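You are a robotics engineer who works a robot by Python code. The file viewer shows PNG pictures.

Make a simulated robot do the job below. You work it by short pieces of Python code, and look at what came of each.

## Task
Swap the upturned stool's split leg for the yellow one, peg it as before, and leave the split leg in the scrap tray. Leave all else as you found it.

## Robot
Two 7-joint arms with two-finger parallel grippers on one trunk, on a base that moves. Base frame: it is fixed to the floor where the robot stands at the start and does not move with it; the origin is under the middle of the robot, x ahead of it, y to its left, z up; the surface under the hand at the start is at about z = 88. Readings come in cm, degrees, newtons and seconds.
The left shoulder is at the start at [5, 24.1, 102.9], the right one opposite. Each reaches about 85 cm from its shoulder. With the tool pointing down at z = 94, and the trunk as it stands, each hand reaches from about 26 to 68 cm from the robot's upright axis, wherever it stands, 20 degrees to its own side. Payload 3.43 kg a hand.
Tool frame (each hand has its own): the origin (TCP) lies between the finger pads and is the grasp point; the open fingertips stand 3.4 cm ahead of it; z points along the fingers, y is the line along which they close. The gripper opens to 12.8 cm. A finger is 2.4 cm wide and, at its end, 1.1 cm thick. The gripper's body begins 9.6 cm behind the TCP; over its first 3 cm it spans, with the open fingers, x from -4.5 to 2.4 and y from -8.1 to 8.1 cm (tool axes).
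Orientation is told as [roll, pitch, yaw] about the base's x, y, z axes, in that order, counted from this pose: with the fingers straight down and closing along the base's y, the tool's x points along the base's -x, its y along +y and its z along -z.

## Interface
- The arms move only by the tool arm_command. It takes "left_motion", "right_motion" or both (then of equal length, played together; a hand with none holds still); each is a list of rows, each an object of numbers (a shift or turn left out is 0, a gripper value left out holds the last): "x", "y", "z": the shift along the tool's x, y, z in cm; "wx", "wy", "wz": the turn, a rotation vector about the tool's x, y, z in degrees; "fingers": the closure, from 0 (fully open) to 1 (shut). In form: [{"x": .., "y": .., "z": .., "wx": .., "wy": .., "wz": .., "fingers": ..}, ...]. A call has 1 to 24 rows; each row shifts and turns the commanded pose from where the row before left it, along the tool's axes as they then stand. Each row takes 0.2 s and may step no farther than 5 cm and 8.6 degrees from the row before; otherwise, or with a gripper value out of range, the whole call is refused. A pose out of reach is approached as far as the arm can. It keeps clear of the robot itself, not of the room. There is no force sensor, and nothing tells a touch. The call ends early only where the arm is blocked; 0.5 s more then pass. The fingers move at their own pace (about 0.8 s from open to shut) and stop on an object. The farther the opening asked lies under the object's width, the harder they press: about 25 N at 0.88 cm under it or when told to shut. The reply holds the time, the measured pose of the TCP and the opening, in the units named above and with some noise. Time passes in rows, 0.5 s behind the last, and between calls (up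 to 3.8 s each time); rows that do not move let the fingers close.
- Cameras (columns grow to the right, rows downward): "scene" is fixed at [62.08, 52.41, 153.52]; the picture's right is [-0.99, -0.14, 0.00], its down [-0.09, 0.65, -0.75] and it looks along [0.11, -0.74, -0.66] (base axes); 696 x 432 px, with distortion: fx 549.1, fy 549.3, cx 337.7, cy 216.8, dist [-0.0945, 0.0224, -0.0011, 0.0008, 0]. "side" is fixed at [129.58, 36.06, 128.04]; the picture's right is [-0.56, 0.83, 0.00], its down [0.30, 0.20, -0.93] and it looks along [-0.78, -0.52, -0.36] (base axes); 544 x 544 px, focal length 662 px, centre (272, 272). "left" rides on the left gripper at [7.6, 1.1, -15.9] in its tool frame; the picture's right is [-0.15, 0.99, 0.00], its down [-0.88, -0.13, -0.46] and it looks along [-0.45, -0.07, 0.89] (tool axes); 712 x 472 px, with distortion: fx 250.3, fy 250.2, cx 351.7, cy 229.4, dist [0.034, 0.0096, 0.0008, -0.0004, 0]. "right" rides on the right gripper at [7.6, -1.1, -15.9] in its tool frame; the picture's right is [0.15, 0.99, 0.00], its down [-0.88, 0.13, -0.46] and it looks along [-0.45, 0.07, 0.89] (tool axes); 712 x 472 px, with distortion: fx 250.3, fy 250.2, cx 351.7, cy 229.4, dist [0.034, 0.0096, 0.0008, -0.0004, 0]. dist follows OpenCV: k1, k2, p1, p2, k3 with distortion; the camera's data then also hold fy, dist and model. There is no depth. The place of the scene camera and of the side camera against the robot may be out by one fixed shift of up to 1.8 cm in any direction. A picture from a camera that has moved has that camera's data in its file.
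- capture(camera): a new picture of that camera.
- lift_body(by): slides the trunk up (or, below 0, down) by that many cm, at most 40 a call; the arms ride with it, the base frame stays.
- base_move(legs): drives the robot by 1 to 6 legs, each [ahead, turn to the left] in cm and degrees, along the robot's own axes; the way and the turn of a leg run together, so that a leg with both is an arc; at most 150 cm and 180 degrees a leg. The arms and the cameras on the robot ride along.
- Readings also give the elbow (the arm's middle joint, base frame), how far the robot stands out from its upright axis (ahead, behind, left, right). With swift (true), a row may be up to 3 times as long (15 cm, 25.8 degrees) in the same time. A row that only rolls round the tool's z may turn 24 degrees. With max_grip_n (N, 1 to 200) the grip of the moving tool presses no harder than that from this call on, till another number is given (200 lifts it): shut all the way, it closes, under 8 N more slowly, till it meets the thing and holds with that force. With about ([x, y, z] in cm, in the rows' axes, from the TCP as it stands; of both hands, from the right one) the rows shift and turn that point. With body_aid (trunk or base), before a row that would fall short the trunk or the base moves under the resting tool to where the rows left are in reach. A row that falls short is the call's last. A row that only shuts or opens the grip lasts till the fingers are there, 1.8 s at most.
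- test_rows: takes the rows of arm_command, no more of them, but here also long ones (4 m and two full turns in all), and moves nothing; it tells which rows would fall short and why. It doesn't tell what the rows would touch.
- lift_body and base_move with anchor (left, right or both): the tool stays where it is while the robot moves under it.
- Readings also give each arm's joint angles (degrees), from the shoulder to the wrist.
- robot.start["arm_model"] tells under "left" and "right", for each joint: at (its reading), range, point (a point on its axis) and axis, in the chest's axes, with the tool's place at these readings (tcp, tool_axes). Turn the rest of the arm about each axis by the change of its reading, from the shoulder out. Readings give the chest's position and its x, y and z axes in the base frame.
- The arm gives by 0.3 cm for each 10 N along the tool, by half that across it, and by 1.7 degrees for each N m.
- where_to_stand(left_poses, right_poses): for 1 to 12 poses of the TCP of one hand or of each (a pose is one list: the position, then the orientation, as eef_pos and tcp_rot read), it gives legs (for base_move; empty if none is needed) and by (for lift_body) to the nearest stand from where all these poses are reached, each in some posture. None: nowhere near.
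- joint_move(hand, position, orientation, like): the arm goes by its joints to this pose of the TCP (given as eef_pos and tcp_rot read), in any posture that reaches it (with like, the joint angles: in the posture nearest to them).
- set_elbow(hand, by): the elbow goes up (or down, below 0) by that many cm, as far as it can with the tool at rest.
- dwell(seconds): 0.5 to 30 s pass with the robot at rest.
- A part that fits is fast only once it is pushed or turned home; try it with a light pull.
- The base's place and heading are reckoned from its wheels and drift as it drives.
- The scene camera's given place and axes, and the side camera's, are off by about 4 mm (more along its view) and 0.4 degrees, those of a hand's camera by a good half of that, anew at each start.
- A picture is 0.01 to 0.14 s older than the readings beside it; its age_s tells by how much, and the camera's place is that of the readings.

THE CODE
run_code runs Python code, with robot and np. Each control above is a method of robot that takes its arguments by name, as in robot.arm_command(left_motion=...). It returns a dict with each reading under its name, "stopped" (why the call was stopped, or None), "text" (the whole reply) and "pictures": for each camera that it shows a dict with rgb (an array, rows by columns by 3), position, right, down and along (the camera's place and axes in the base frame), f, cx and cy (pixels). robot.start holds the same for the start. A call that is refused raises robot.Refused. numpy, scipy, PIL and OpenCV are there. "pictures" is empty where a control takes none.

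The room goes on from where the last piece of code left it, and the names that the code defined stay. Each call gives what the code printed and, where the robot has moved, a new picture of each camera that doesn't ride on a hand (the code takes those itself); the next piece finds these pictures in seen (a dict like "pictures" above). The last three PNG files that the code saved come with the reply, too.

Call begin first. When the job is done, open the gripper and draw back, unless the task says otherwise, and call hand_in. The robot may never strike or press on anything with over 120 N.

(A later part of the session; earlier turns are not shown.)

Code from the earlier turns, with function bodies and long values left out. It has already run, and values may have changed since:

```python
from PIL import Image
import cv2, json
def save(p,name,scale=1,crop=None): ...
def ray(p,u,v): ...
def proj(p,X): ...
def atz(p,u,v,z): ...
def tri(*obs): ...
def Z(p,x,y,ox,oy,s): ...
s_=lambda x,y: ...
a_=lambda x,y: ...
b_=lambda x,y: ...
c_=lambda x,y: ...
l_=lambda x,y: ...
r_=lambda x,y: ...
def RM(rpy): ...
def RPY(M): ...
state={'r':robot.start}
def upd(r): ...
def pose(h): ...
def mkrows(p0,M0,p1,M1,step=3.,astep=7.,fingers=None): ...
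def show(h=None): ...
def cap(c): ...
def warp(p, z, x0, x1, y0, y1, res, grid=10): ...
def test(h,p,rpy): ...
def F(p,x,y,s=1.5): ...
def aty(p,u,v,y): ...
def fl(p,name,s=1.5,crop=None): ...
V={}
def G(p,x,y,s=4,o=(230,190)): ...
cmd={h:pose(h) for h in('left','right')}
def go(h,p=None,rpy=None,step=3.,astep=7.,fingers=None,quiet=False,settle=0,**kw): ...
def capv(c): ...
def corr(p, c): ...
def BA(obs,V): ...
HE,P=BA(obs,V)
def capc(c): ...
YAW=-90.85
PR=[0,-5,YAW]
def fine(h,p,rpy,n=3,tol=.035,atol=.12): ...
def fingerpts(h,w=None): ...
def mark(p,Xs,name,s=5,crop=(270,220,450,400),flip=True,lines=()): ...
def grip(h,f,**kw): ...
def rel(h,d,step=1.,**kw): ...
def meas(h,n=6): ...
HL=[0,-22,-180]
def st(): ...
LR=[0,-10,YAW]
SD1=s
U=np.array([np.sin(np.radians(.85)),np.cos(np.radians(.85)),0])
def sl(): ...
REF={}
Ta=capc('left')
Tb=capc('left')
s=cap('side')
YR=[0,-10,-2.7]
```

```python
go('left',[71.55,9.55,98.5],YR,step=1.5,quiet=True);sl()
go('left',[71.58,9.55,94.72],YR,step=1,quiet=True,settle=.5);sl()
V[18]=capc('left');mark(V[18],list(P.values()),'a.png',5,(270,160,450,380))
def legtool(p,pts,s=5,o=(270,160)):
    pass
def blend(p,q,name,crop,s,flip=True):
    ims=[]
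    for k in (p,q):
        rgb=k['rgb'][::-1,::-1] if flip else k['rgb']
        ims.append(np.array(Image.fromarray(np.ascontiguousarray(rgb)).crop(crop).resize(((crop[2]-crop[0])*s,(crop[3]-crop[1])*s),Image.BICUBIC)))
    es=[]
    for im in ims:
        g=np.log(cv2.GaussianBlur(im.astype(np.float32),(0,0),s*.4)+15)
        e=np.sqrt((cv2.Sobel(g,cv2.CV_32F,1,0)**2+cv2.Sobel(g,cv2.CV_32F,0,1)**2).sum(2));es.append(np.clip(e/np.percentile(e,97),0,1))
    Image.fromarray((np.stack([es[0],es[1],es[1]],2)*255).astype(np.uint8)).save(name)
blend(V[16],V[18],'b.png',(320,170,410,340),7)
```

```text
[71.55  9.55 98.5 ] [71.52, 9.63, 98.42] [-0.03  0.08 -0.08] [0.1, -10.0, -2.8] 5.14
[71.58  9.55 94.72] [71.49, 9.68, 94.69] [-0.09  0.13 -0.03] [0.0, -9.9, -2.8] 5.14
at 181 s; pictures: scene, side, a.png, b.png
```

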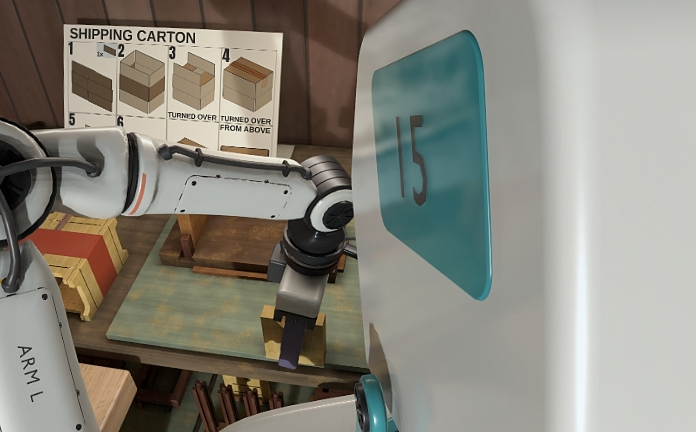

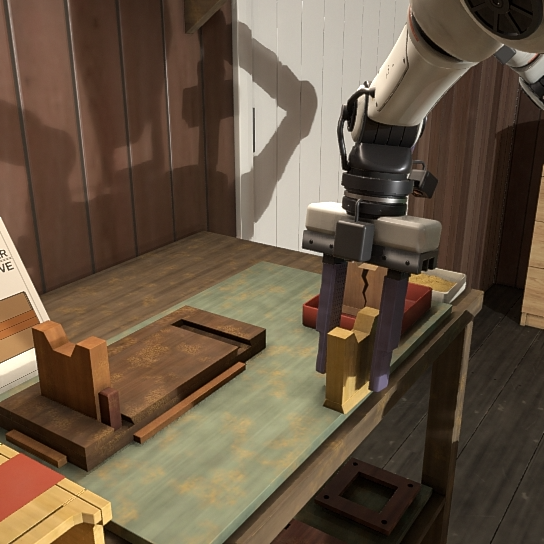

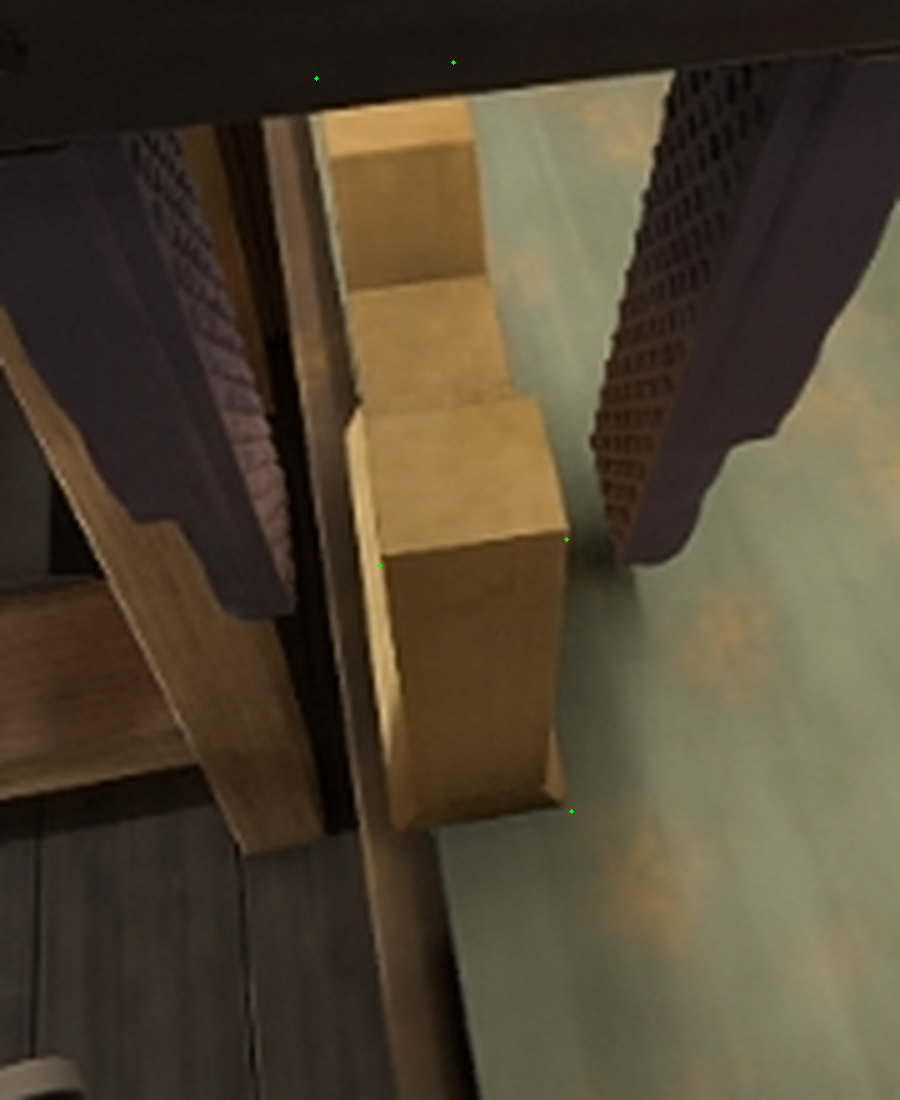

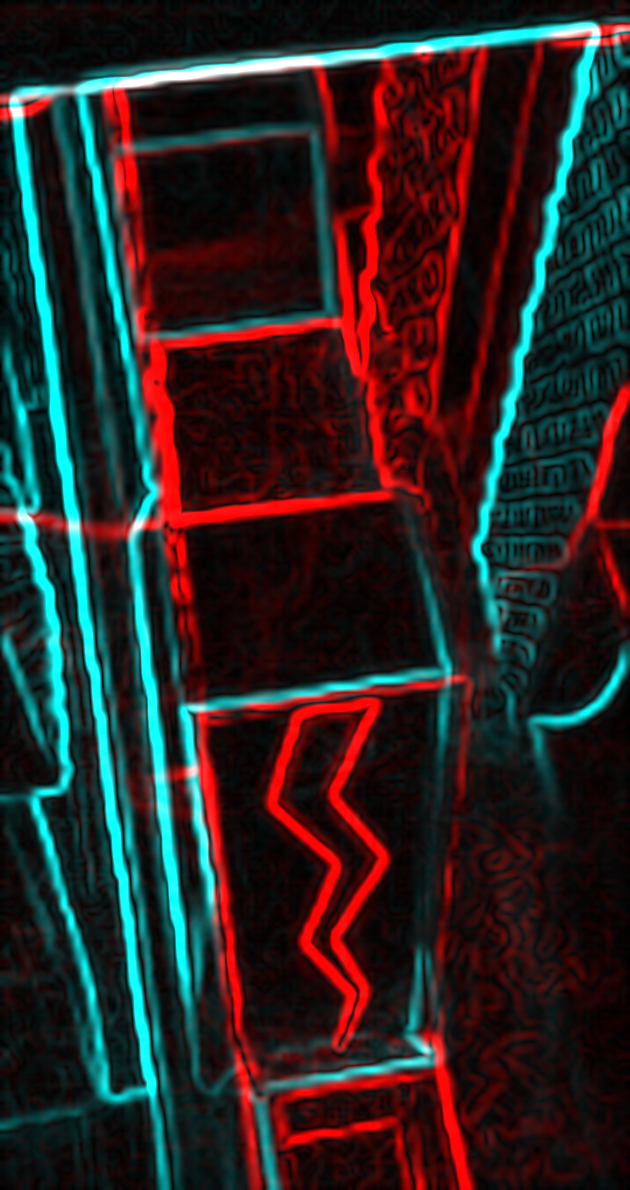

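```python
rel('left',[.08,.14,0],quiet=True,settle=.5);sl()
grip('left',.8);grip('left',1)
rel('left',[0,0,1.5],step=.5,quiet=True,settle=.5);sl()
V[19]=capc('left');fl(V[19],'a.png',5,(270,160,450,380))
blend(REF['out'][1],V[19],'b.png',(320,170,410,340),7)
```

```text
[71.66  9.69 94.72] [71.6, 9.73, 94.66] [-0.06  0.04 -0.06] [0.0, -9.9, -2.8] 5.14
left [71.6, 9.73, 94.65] [0.0, -9.9, -2.8] grip 2.55 J [141.9, 10.4, -123.2, 109.0, 131.2, -70.4, 142.4] el [88.45, 27.79, 130.44]
left [71.6, 9.72, 94.65] [0.0, -9.9, -2.8] grip 1.97 J [141.9, 10.4, -123.2, 109.0, 131.2, -70.4, 142.4] el [88.45, 27.79, 130.44]
[71.66  9.69 96.22] [71.56, 9.74, 96.21] [-0.1   0.05 -0.01] [0.0, -9.9, -2.8] 1.97
at 186 s; pictures: scene, side, a.png, b.png
```

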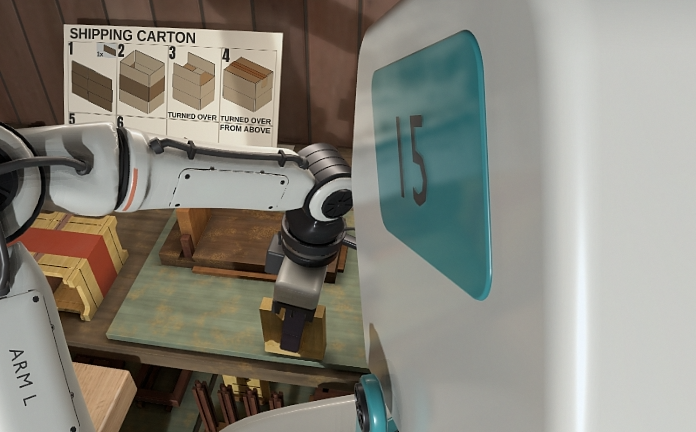

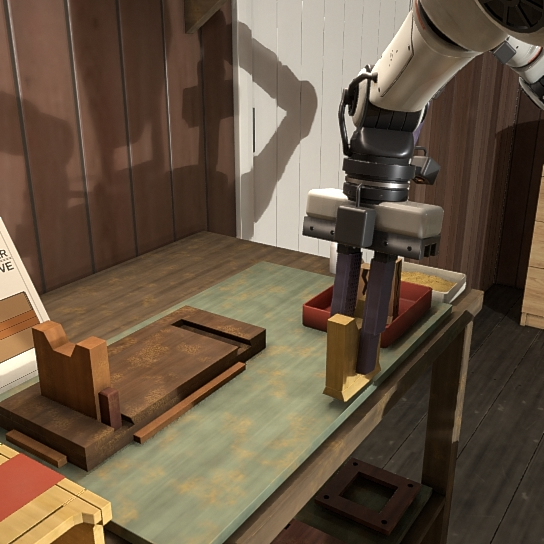

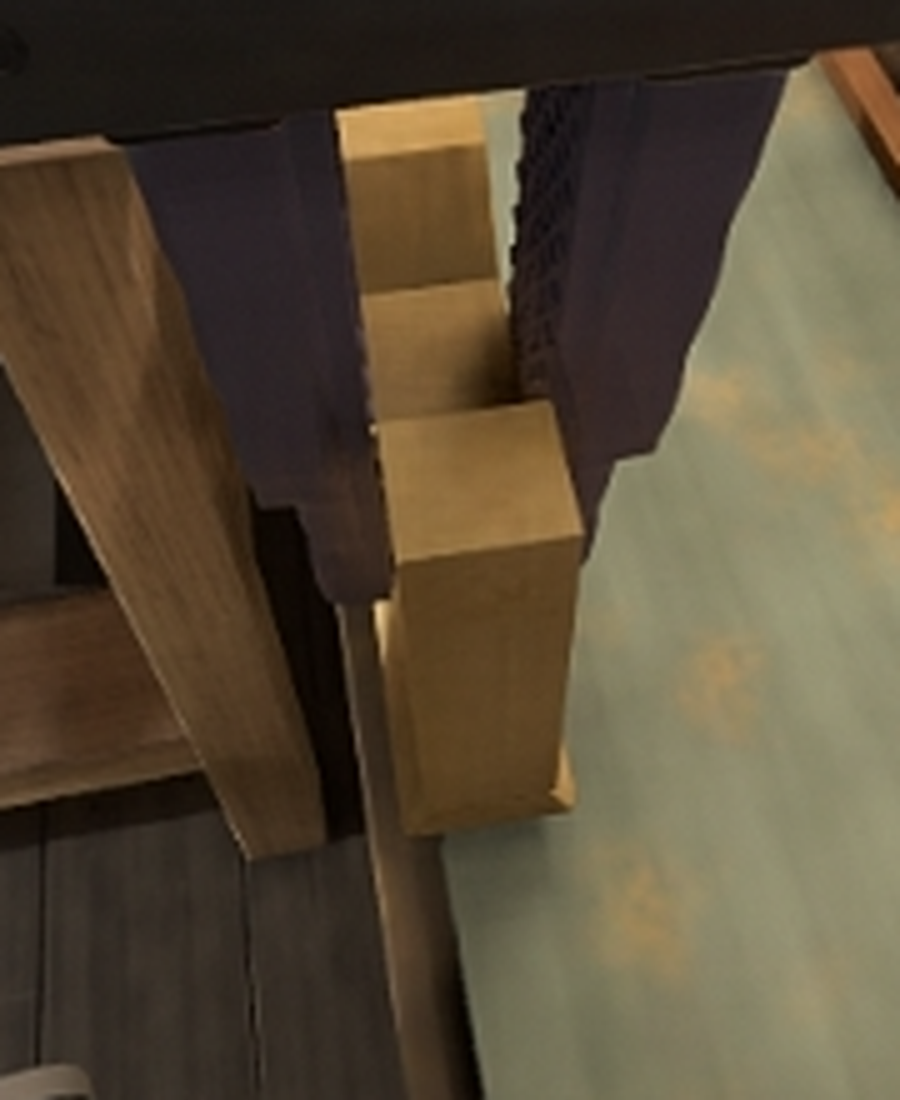

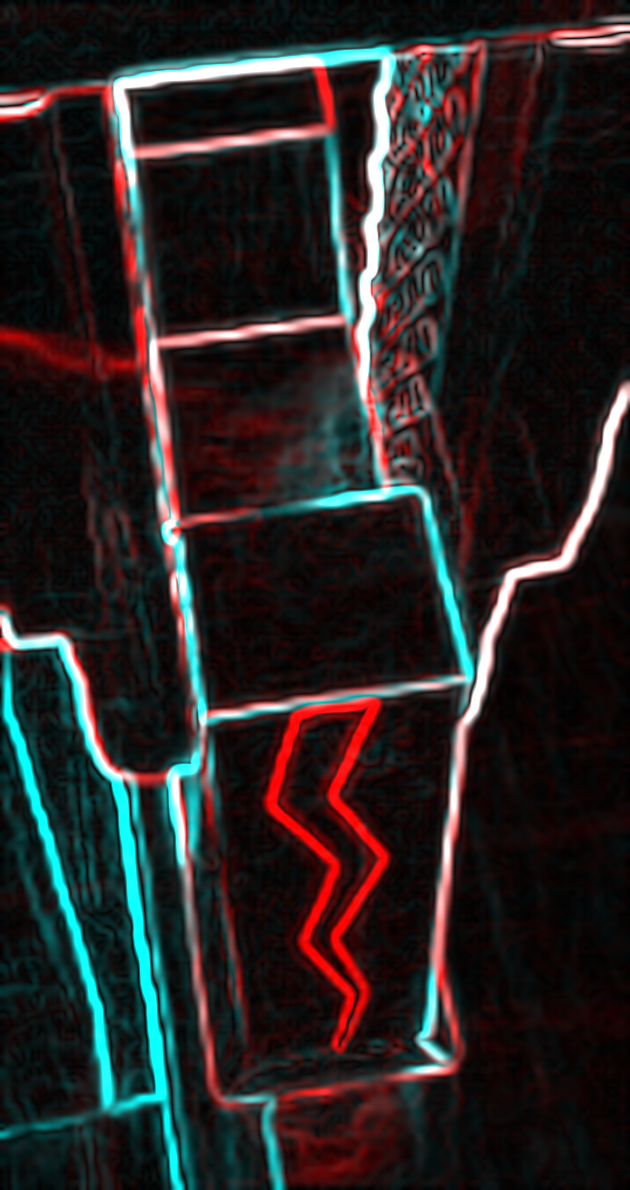

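```python
go('left',[72.3,5,97.5],[0,-10,-50],quiet=True,step=1.5)
go('left',[72.85,2.5,96.6],LR,quiet=True,step=1.5);sl()
go('left',REF['out'][0][0]+np.array([0,0,.02]),LR,quiet=True,step=.5,settle=1);sl()
s=cap('side');save(s,'a.png',7,(190,260,320,380))
blend(REF['out'][2],s,'b.png',(215,270,325,385),9,flip=False)
p=capc('left');blend(REF['out'][1],p,'c.png',(220,160,520,380),4)
```

```text
[72.85  2.5  96.6 ] [72.9, 2.7, 96.56] [ 0.05  0.2  -0.04] [0.2, -10.1, -91.1] 1.97
[72.81  1.   96.32] [72.68, 1.05, 96.28] [-0.13  0.05 -0.04] [0.2, -10.1, -91.0] 1.97
at 191 s; pictures: scene, side, a.png, b.png, c.png
```

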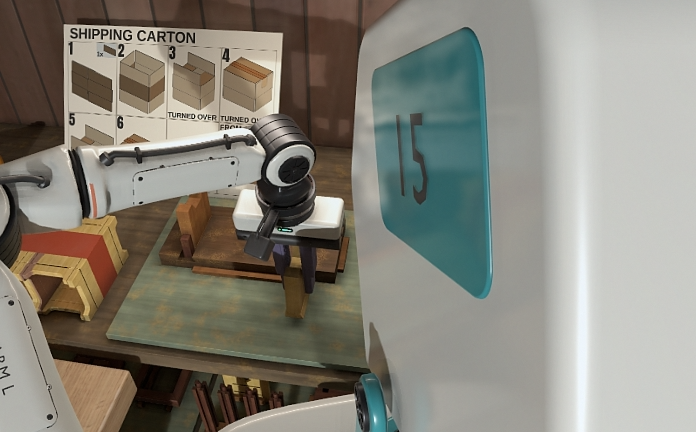

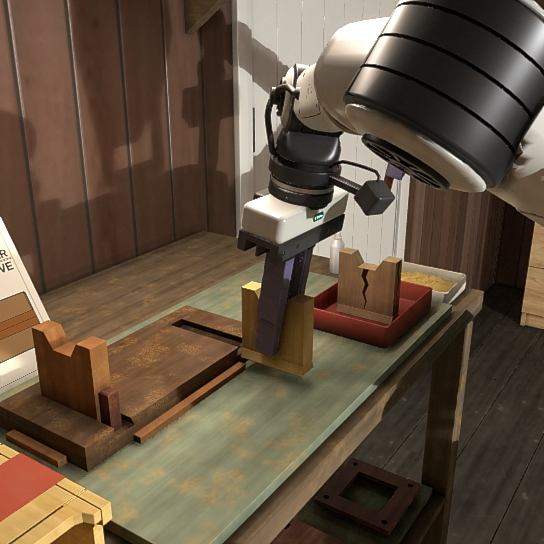

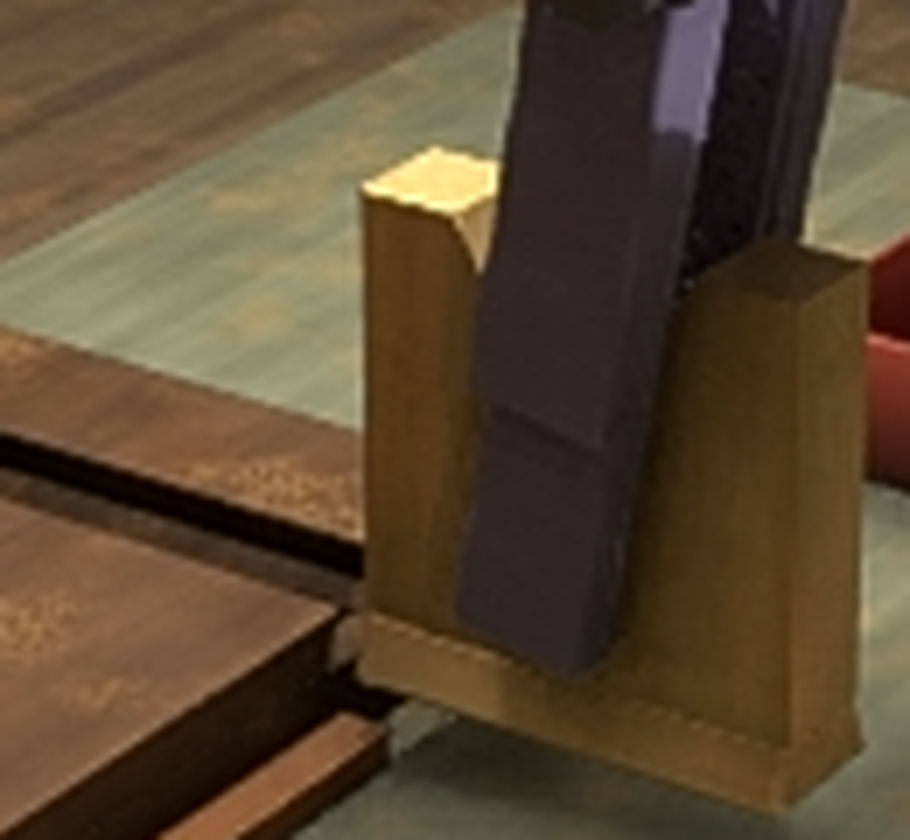

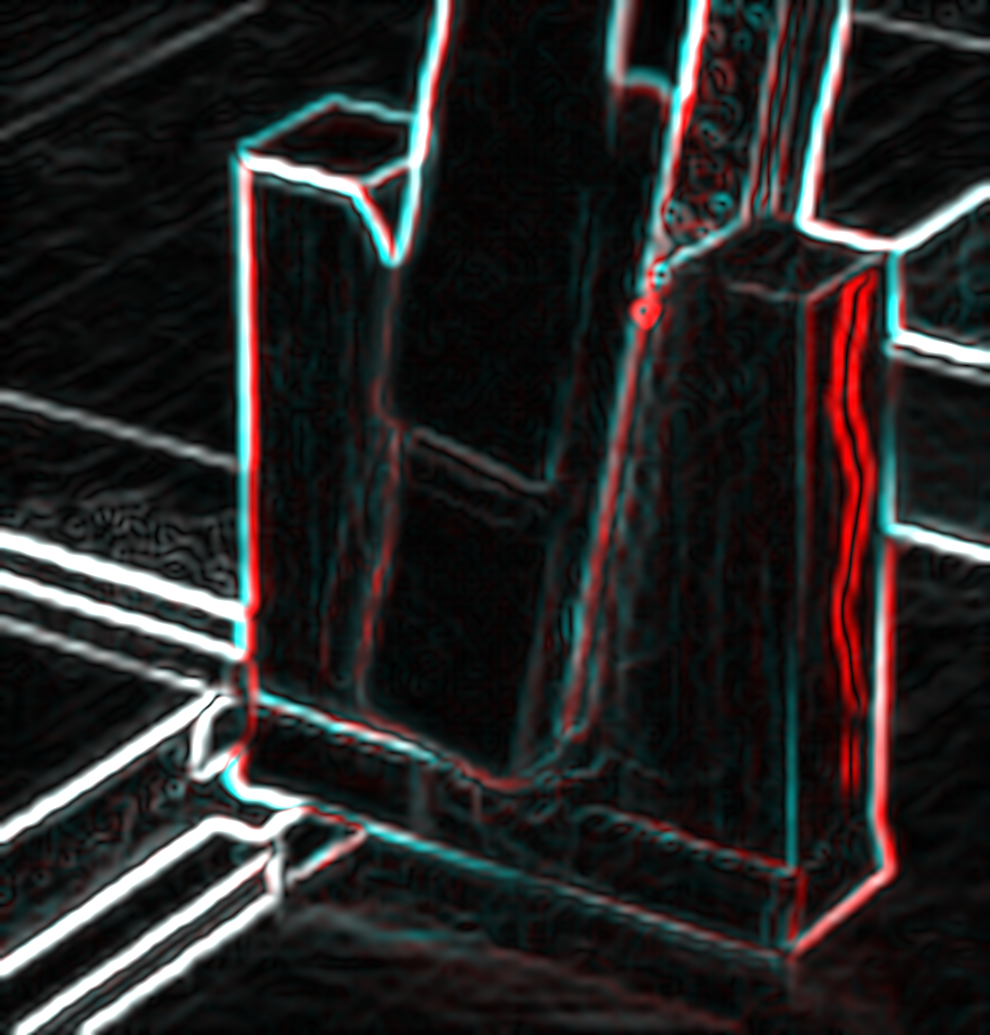

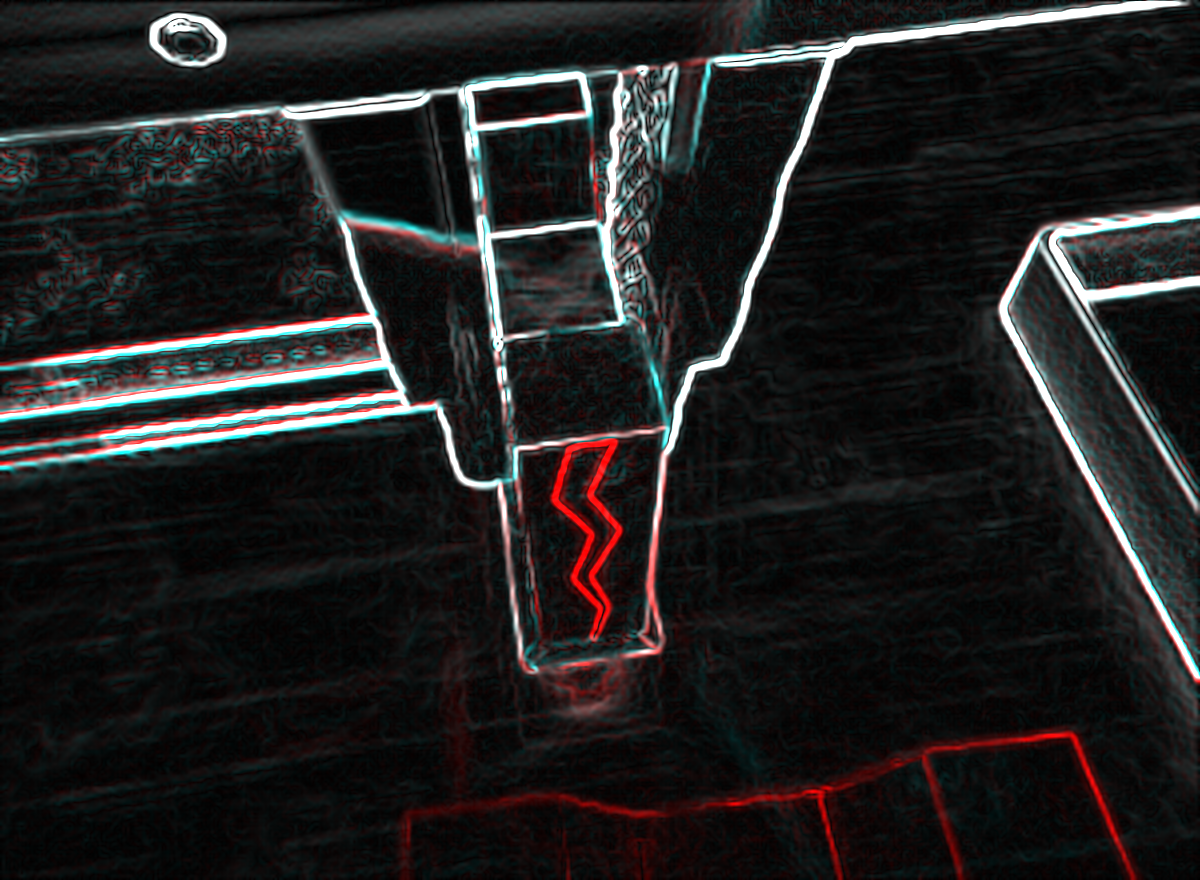

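```python
go('left',cmd['left'][0]+np.array([-.02,0,.01]),[0,-10,YAW+.12],quiet=True)
for i in range(7):
    rel('left',-U*.25,quiet=True);sl()
    if state['r']['left_eef_pos'][1]-cmd['left'][0][1]>.35: print('lag');break
s=cap('side');save(s,'a.png',7,(190,260,320,380))
p=capc('left');blend(V[19],p,'c.png',(320,170,410,340),5)
```

```text
[72.79  0.75 96.33] [72.81, 0.84, 96.22] [ 0.02  0.09 -0.11] [0.2, -9.9, -91.0] 1.97
[72.78  0.5  96.33] [72.69, 0.42, 96.32] [-0.09 -0.08 -0.01] [0.2, -9.9, -90.9] 1.97
[72.78  0.25 96.33] [72.79, 0.41, 96.46] [0.01 0.16 0.13] [0.2, -9.9, -90.9] 1.97
[72.78 -0.   96.33] [72.72, -0.07, 96.38] [-0.06 -0.07  0.05] [0.2, -9.9, -90.9] 1.97
[72.77 -0.25 96.33] [72.76, -0.1, 96.43] [-0.01  0.15  0.1 ] [0.3, -9.9, -90.7] 1.97
[72.77 -0.5  96.33] [72.64, -0.38, 96.28] [-0.13  0.12 -0.05] [0.4, -10.0, -91.0] 1.97
[72.76 -0.75 96.33] [72.72, -0.65, 96.38] [-0.04  0.1   0.05] [0.2, -10.0, -91.0] 1.97
at 195 s; pictures: scene, side, a.png, c.png
```

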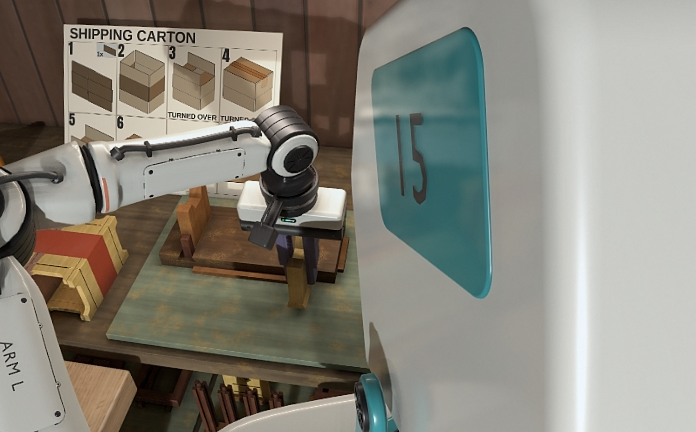

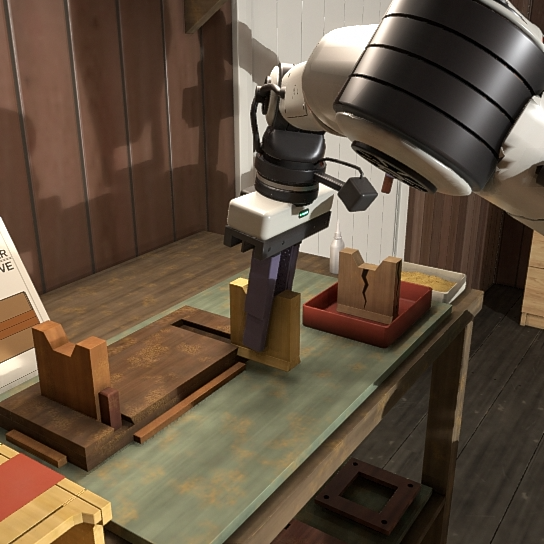

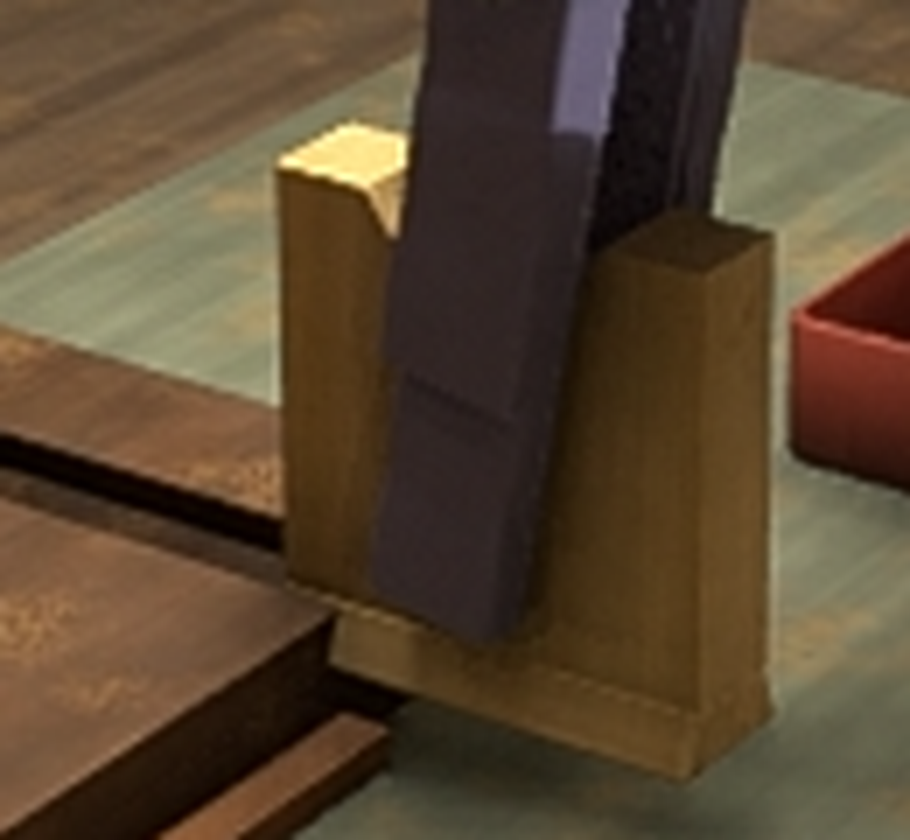

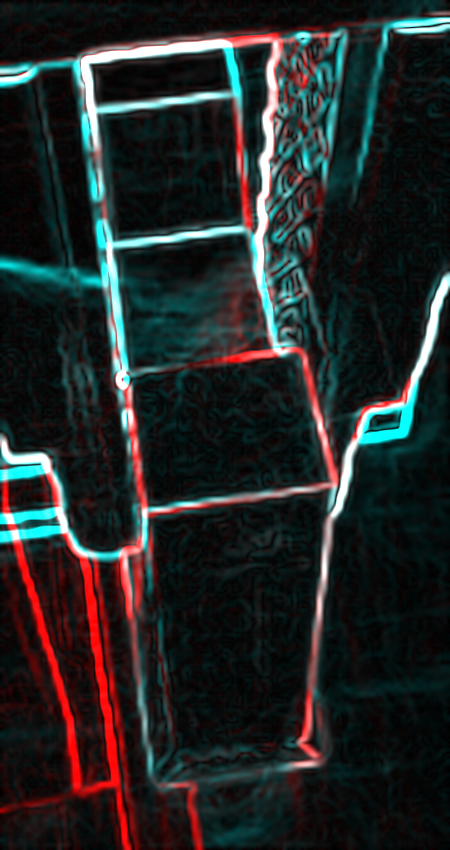

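```python
rel('left',[0,0,-.03],quiet=True)
for i in range(12):
    rel('left',-U*.72,step=.36,quiet=True);sl()
    if state['r']['left_eef_pos'][1]-cmd['left'][0][1]>.35: print('lag');break
s=cap('side');save(s,'a.png',5,(140,220,300,400))
p=capc('left');mark(p,list(P.values()),'b.png',5,(270,160,450,380))
```

```text
[72.75 -1.47 96.3 ] [72.79, -1.44, 96.45] [0.04 0.03 0.15] [0.1, -9.9, -90.9] 1.97
[72.74 -2.19 96.3 ] [72.7, -2.08, 96.28] [-0.04  0.11 -0.02] [0.3, -10.1, -90.9] 1.97
[72.73 -2.91 96.3 ] [72.67, -2.99, 96.37] [-0.06 -0.08  0.07] [0.3, -10.1, -90.9] 1.97
[72.72 -3.63 96.3 ] [72.63, -3.56, 96.32] [-0.09  0.07  0.02] [0.2, -10.0, -90.9] 1.97
[72.71 -4.35 96.3 ] [72.69, -4.25, 96.48] [-0.02  0.1   0.18] [0.0, -9.8, -90.8] 1.97
[72.7  -5.07 96.3 ] [72.74, -4.97, 96.37] [0.04 0.1  0.07] [0.1, -9.9, -90.8] 1.97
[72.69 -5.79 96.3 ] [72.73, -5.75, 96.36] [0.04 0.04 0.06] [0.0, -9.9, -90.8] 1.97
[72.68 -6.51 96.3 ] [72.77, -6.54, 96.36] [ 0.09 -0.03  0.06] [0.1, -9.9, -90.8] 1.97
[72.67 -7.23 96.3 ] [72.69, -7.07, 96.33] [0.02 0.16 0.03] [0.0, -9.9, -90.7] 1.97
[72.66 -7.95 96.3 ] [72.67, -7.94, 96.47] [0.01 0.01 0.17] [0.1, -10.0, -90.8] 1.97
[72.65 -8.67 96.3 ] [72.72, -8.63, 96.31] [0.07 0.04 0.01] [0.2, -10.1, -90.8] 1.97
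[72.64 -9.39 96.3 ] [72.64, -9.38, 96.37] [0.   0.01 0.07] [0.2, -9.9, -90.9] 1.97
at 206 s; pictures: scene, side, a.png, b.png
```

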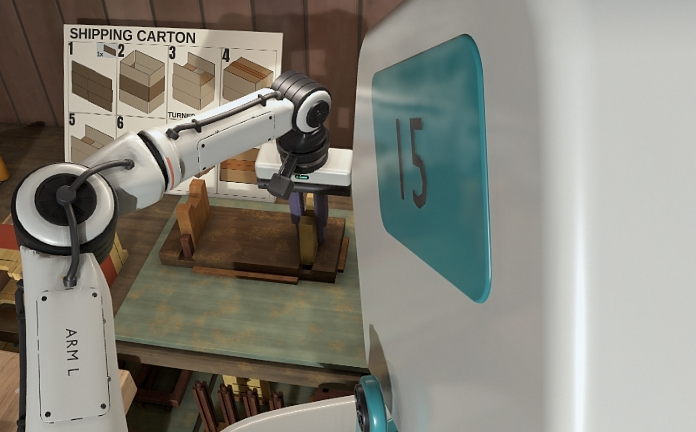

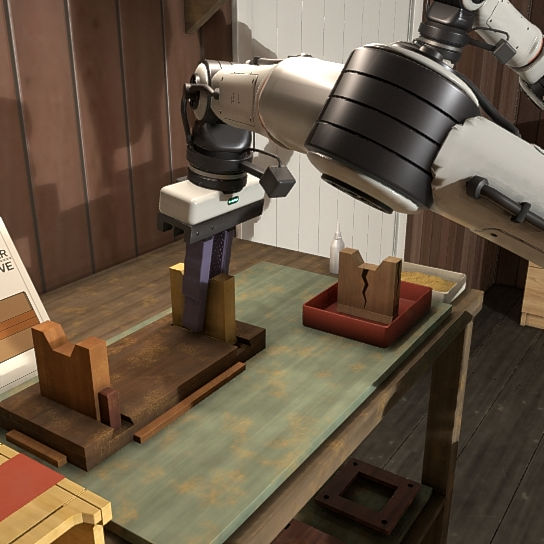

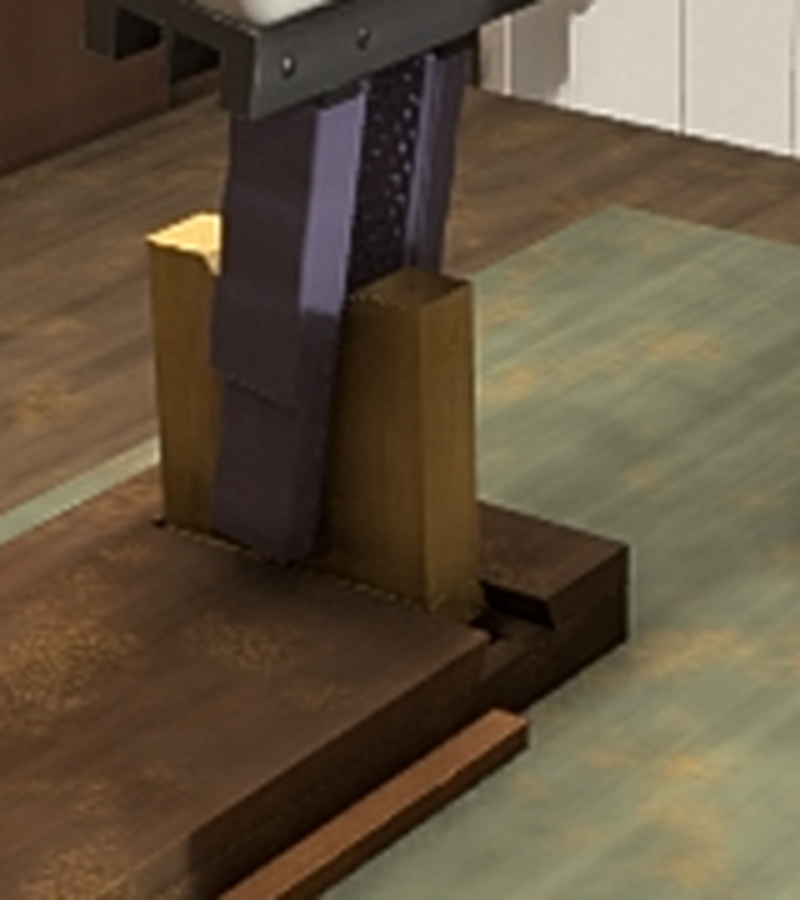

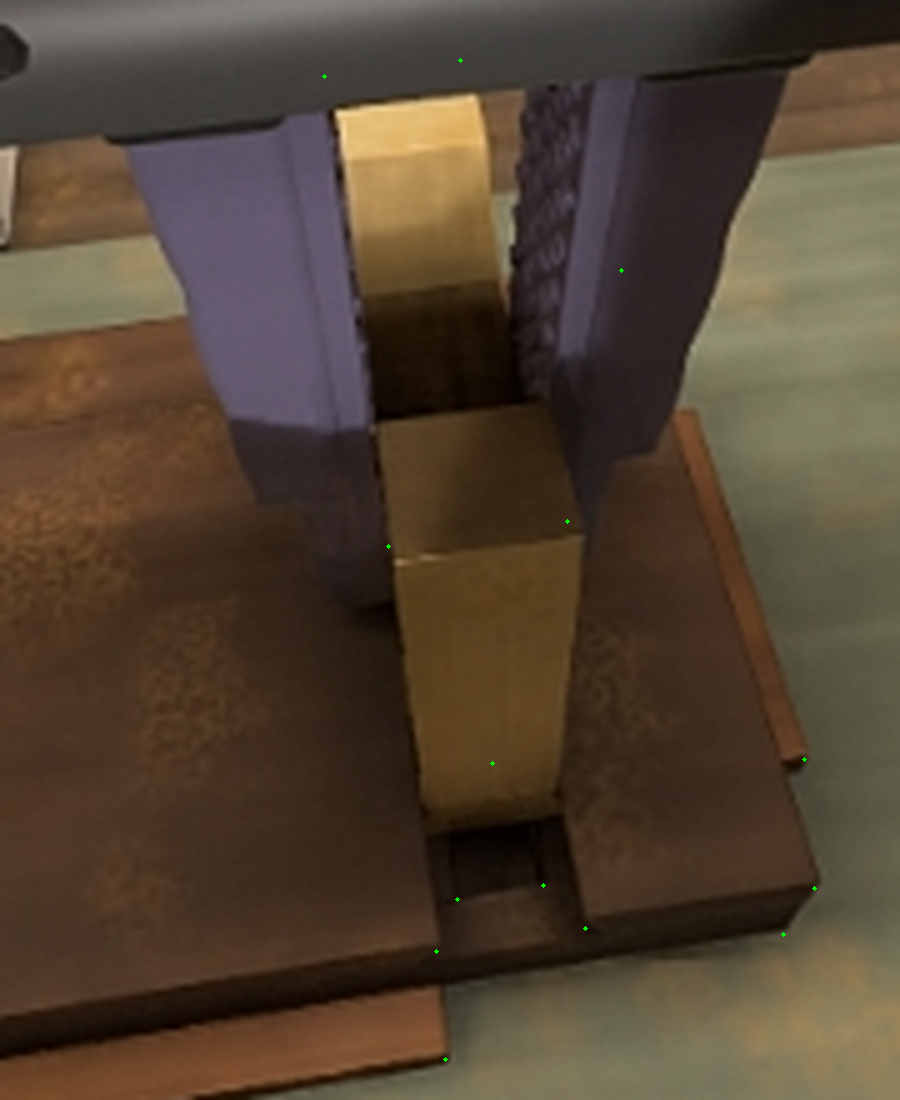

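```python
rel('left',[0,0,-.06],quiet=True)
for i in range(4):
    rel('left',-U*.16,quiet=True);sl()
upd(robot.dwell(seconds=.5))
s=cap('side');blend(SD1,s,'a.png',(150,240,290,380),7,flip=False)
p=capc('left');blend(V[16],p,'b.png',(310,220,450,380),6);mark(p,list(P.values()),'c.png',5,(270,160,450,380))
```

```text
[72.63 -9.55 96.24] [72.63, -9.45, 96.33] [-0.    0.1   0.09] [0.1, -10.2, -90.8] 1.97
[72.63 -9.71 96.24] [72.75, -9.68, 96.21] [ 0.12  0.03 -0.03] [0.2, -10.1, -90.8] 1.97
[72.63 -9.87 96.24] [72.67, -9.77, 96.12] [ 0.04  0.1  -0.12] [0.2, -9.9, -90.9] 1.97
[ 72.63 -10.03  96.24] [72.66, -9.8, 96.15] [ 0.03  0.23 -0.09] [0.4, -9.6, -90.8] 1.97
at 209 s; pictures: scene, side, a.png, b.png, c.png
```

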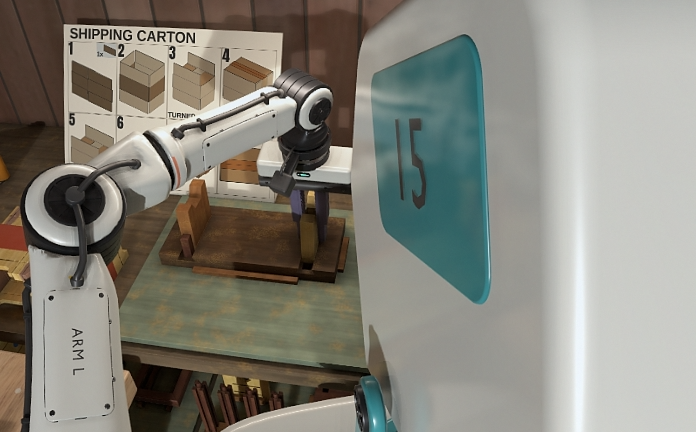

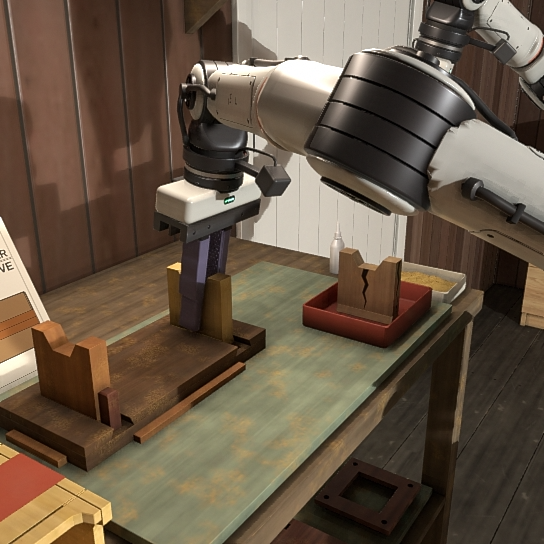

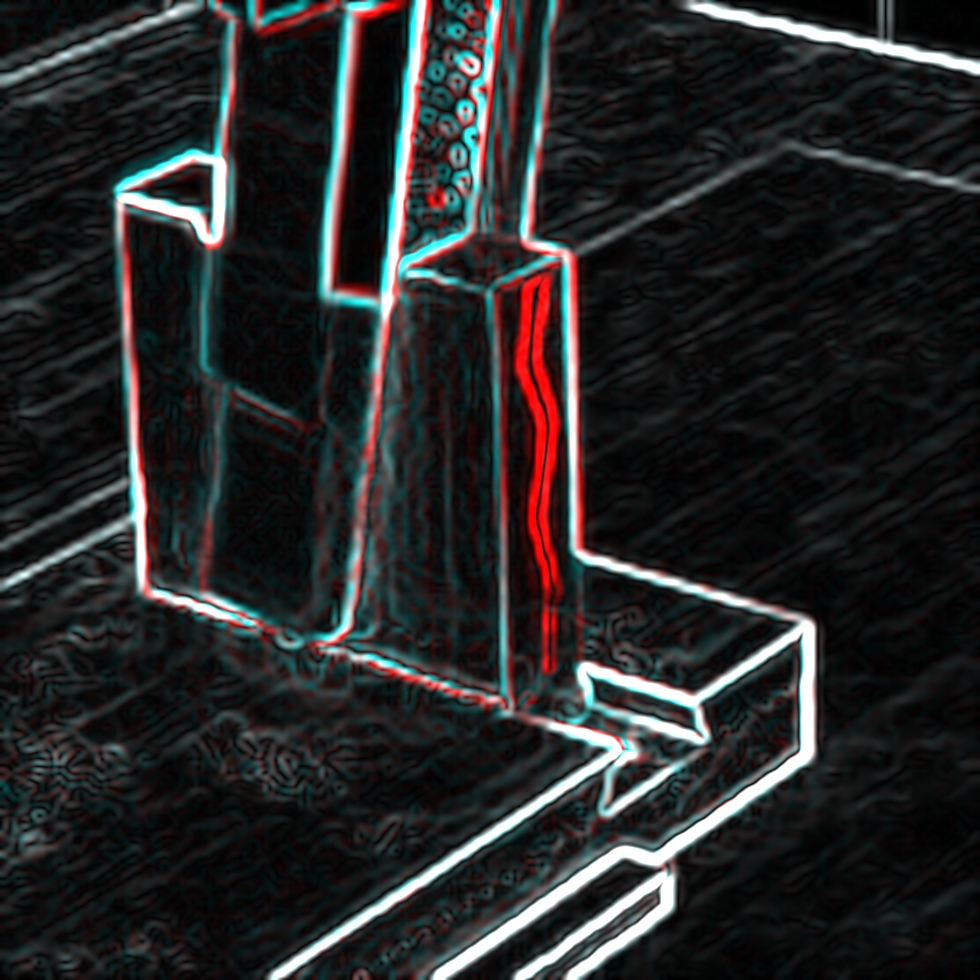

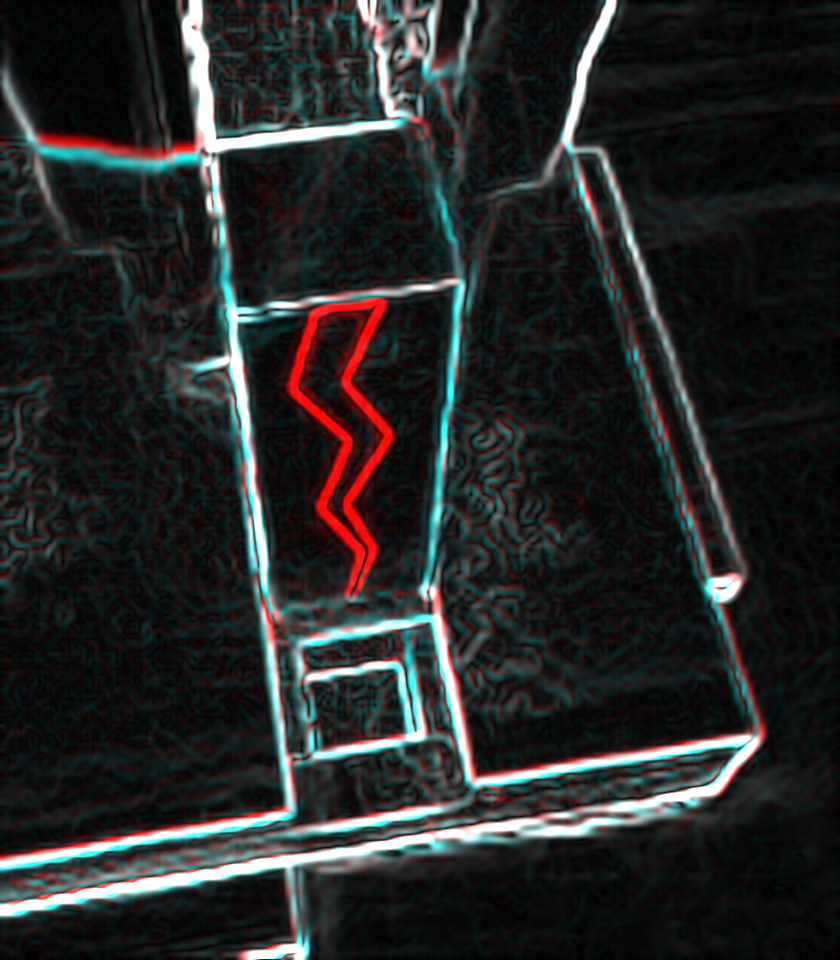

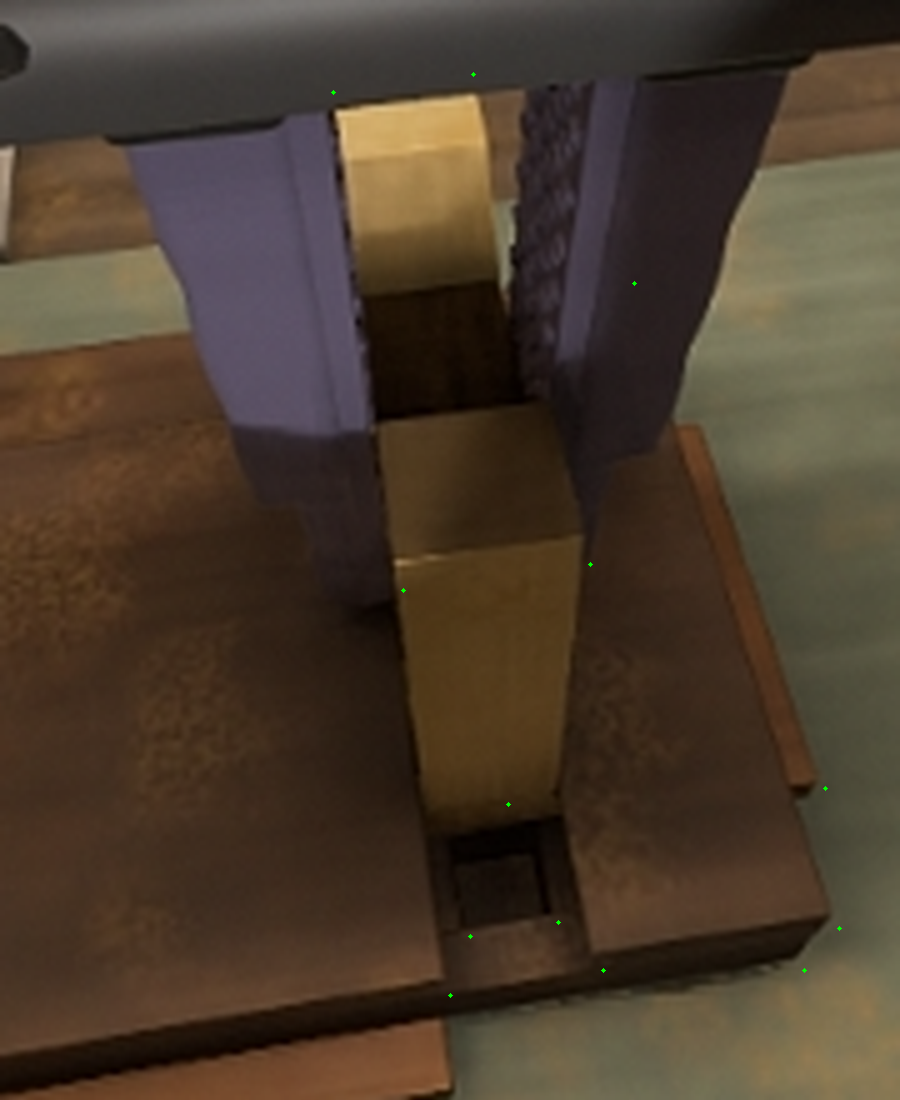

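```python
rel('left',U*.12,quiet=True);sl()
grip('left',.8);grip('left',.6)
go('left',[72.65,-8.6,105],LR,step=1.5,quiet=True,settle=.5)
V[20]=capc('left');blend(V[14],V[20],'a.png',(310,220,450,380),6)
go('left',[90,6,110],[0,-20,-150],quiet=True)
go('left',[89,-5,107],HL,fingers=.6)
go('right',[62,-2,108],[0,-10,-80],quiet=True)
go('right',[72.6,-1.5,104],PR,quiet=True,step=2)
go('right',[72.7,-3.6,100.2],PR,step=1,settle=.5)
p=capc('right');fl(p,'b.png',5,(270,220,450,400))
s=cap('side');save(s,'c.png',5,(140,220,300,400))
```

```text
[72.63 -9.91 96.24] [72.64, -9.78, 96.14] [ 0.01  0.13 -0.1 ] [0.3, -9.9, -90.9] 1.97
left [72.56, -9.8, 96.39] [-0.2, -9.9, -90.8] grip 2.55 J [116.7, 7.5, -109.4, 67.3, 114.6, -79.0, 36.4] el [89.03, 19.44, 120.09]
left [72.52, -9.77, 96.31] [-0.2, -9.9, -90.8] grip 5.16 J [116.6, 7.4, -109.4, 67.0, 114.6, -79.1, 36.3] el [89.43, 19.41, 119.92]
left [88.92, -4.96, 107.25] [-0.2, -22.1, 179.9] grip 5.16 J [112.9, 23.6, -91.5, 42.3, 122.0, -108.5, -80.3] el [97.13, 22.84, 118.37]
right [72.54, -3.58, 99.97] [-0.1, -5.1, -90.8] grip 1.19 J [118.7, -1.2, -102.1, 63.5, 116.1, -91.7, 80.7] el [43.75, 5.53, 121.24]
at 223 s; pictures: scene, side, a.png, b.png, c.png
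```

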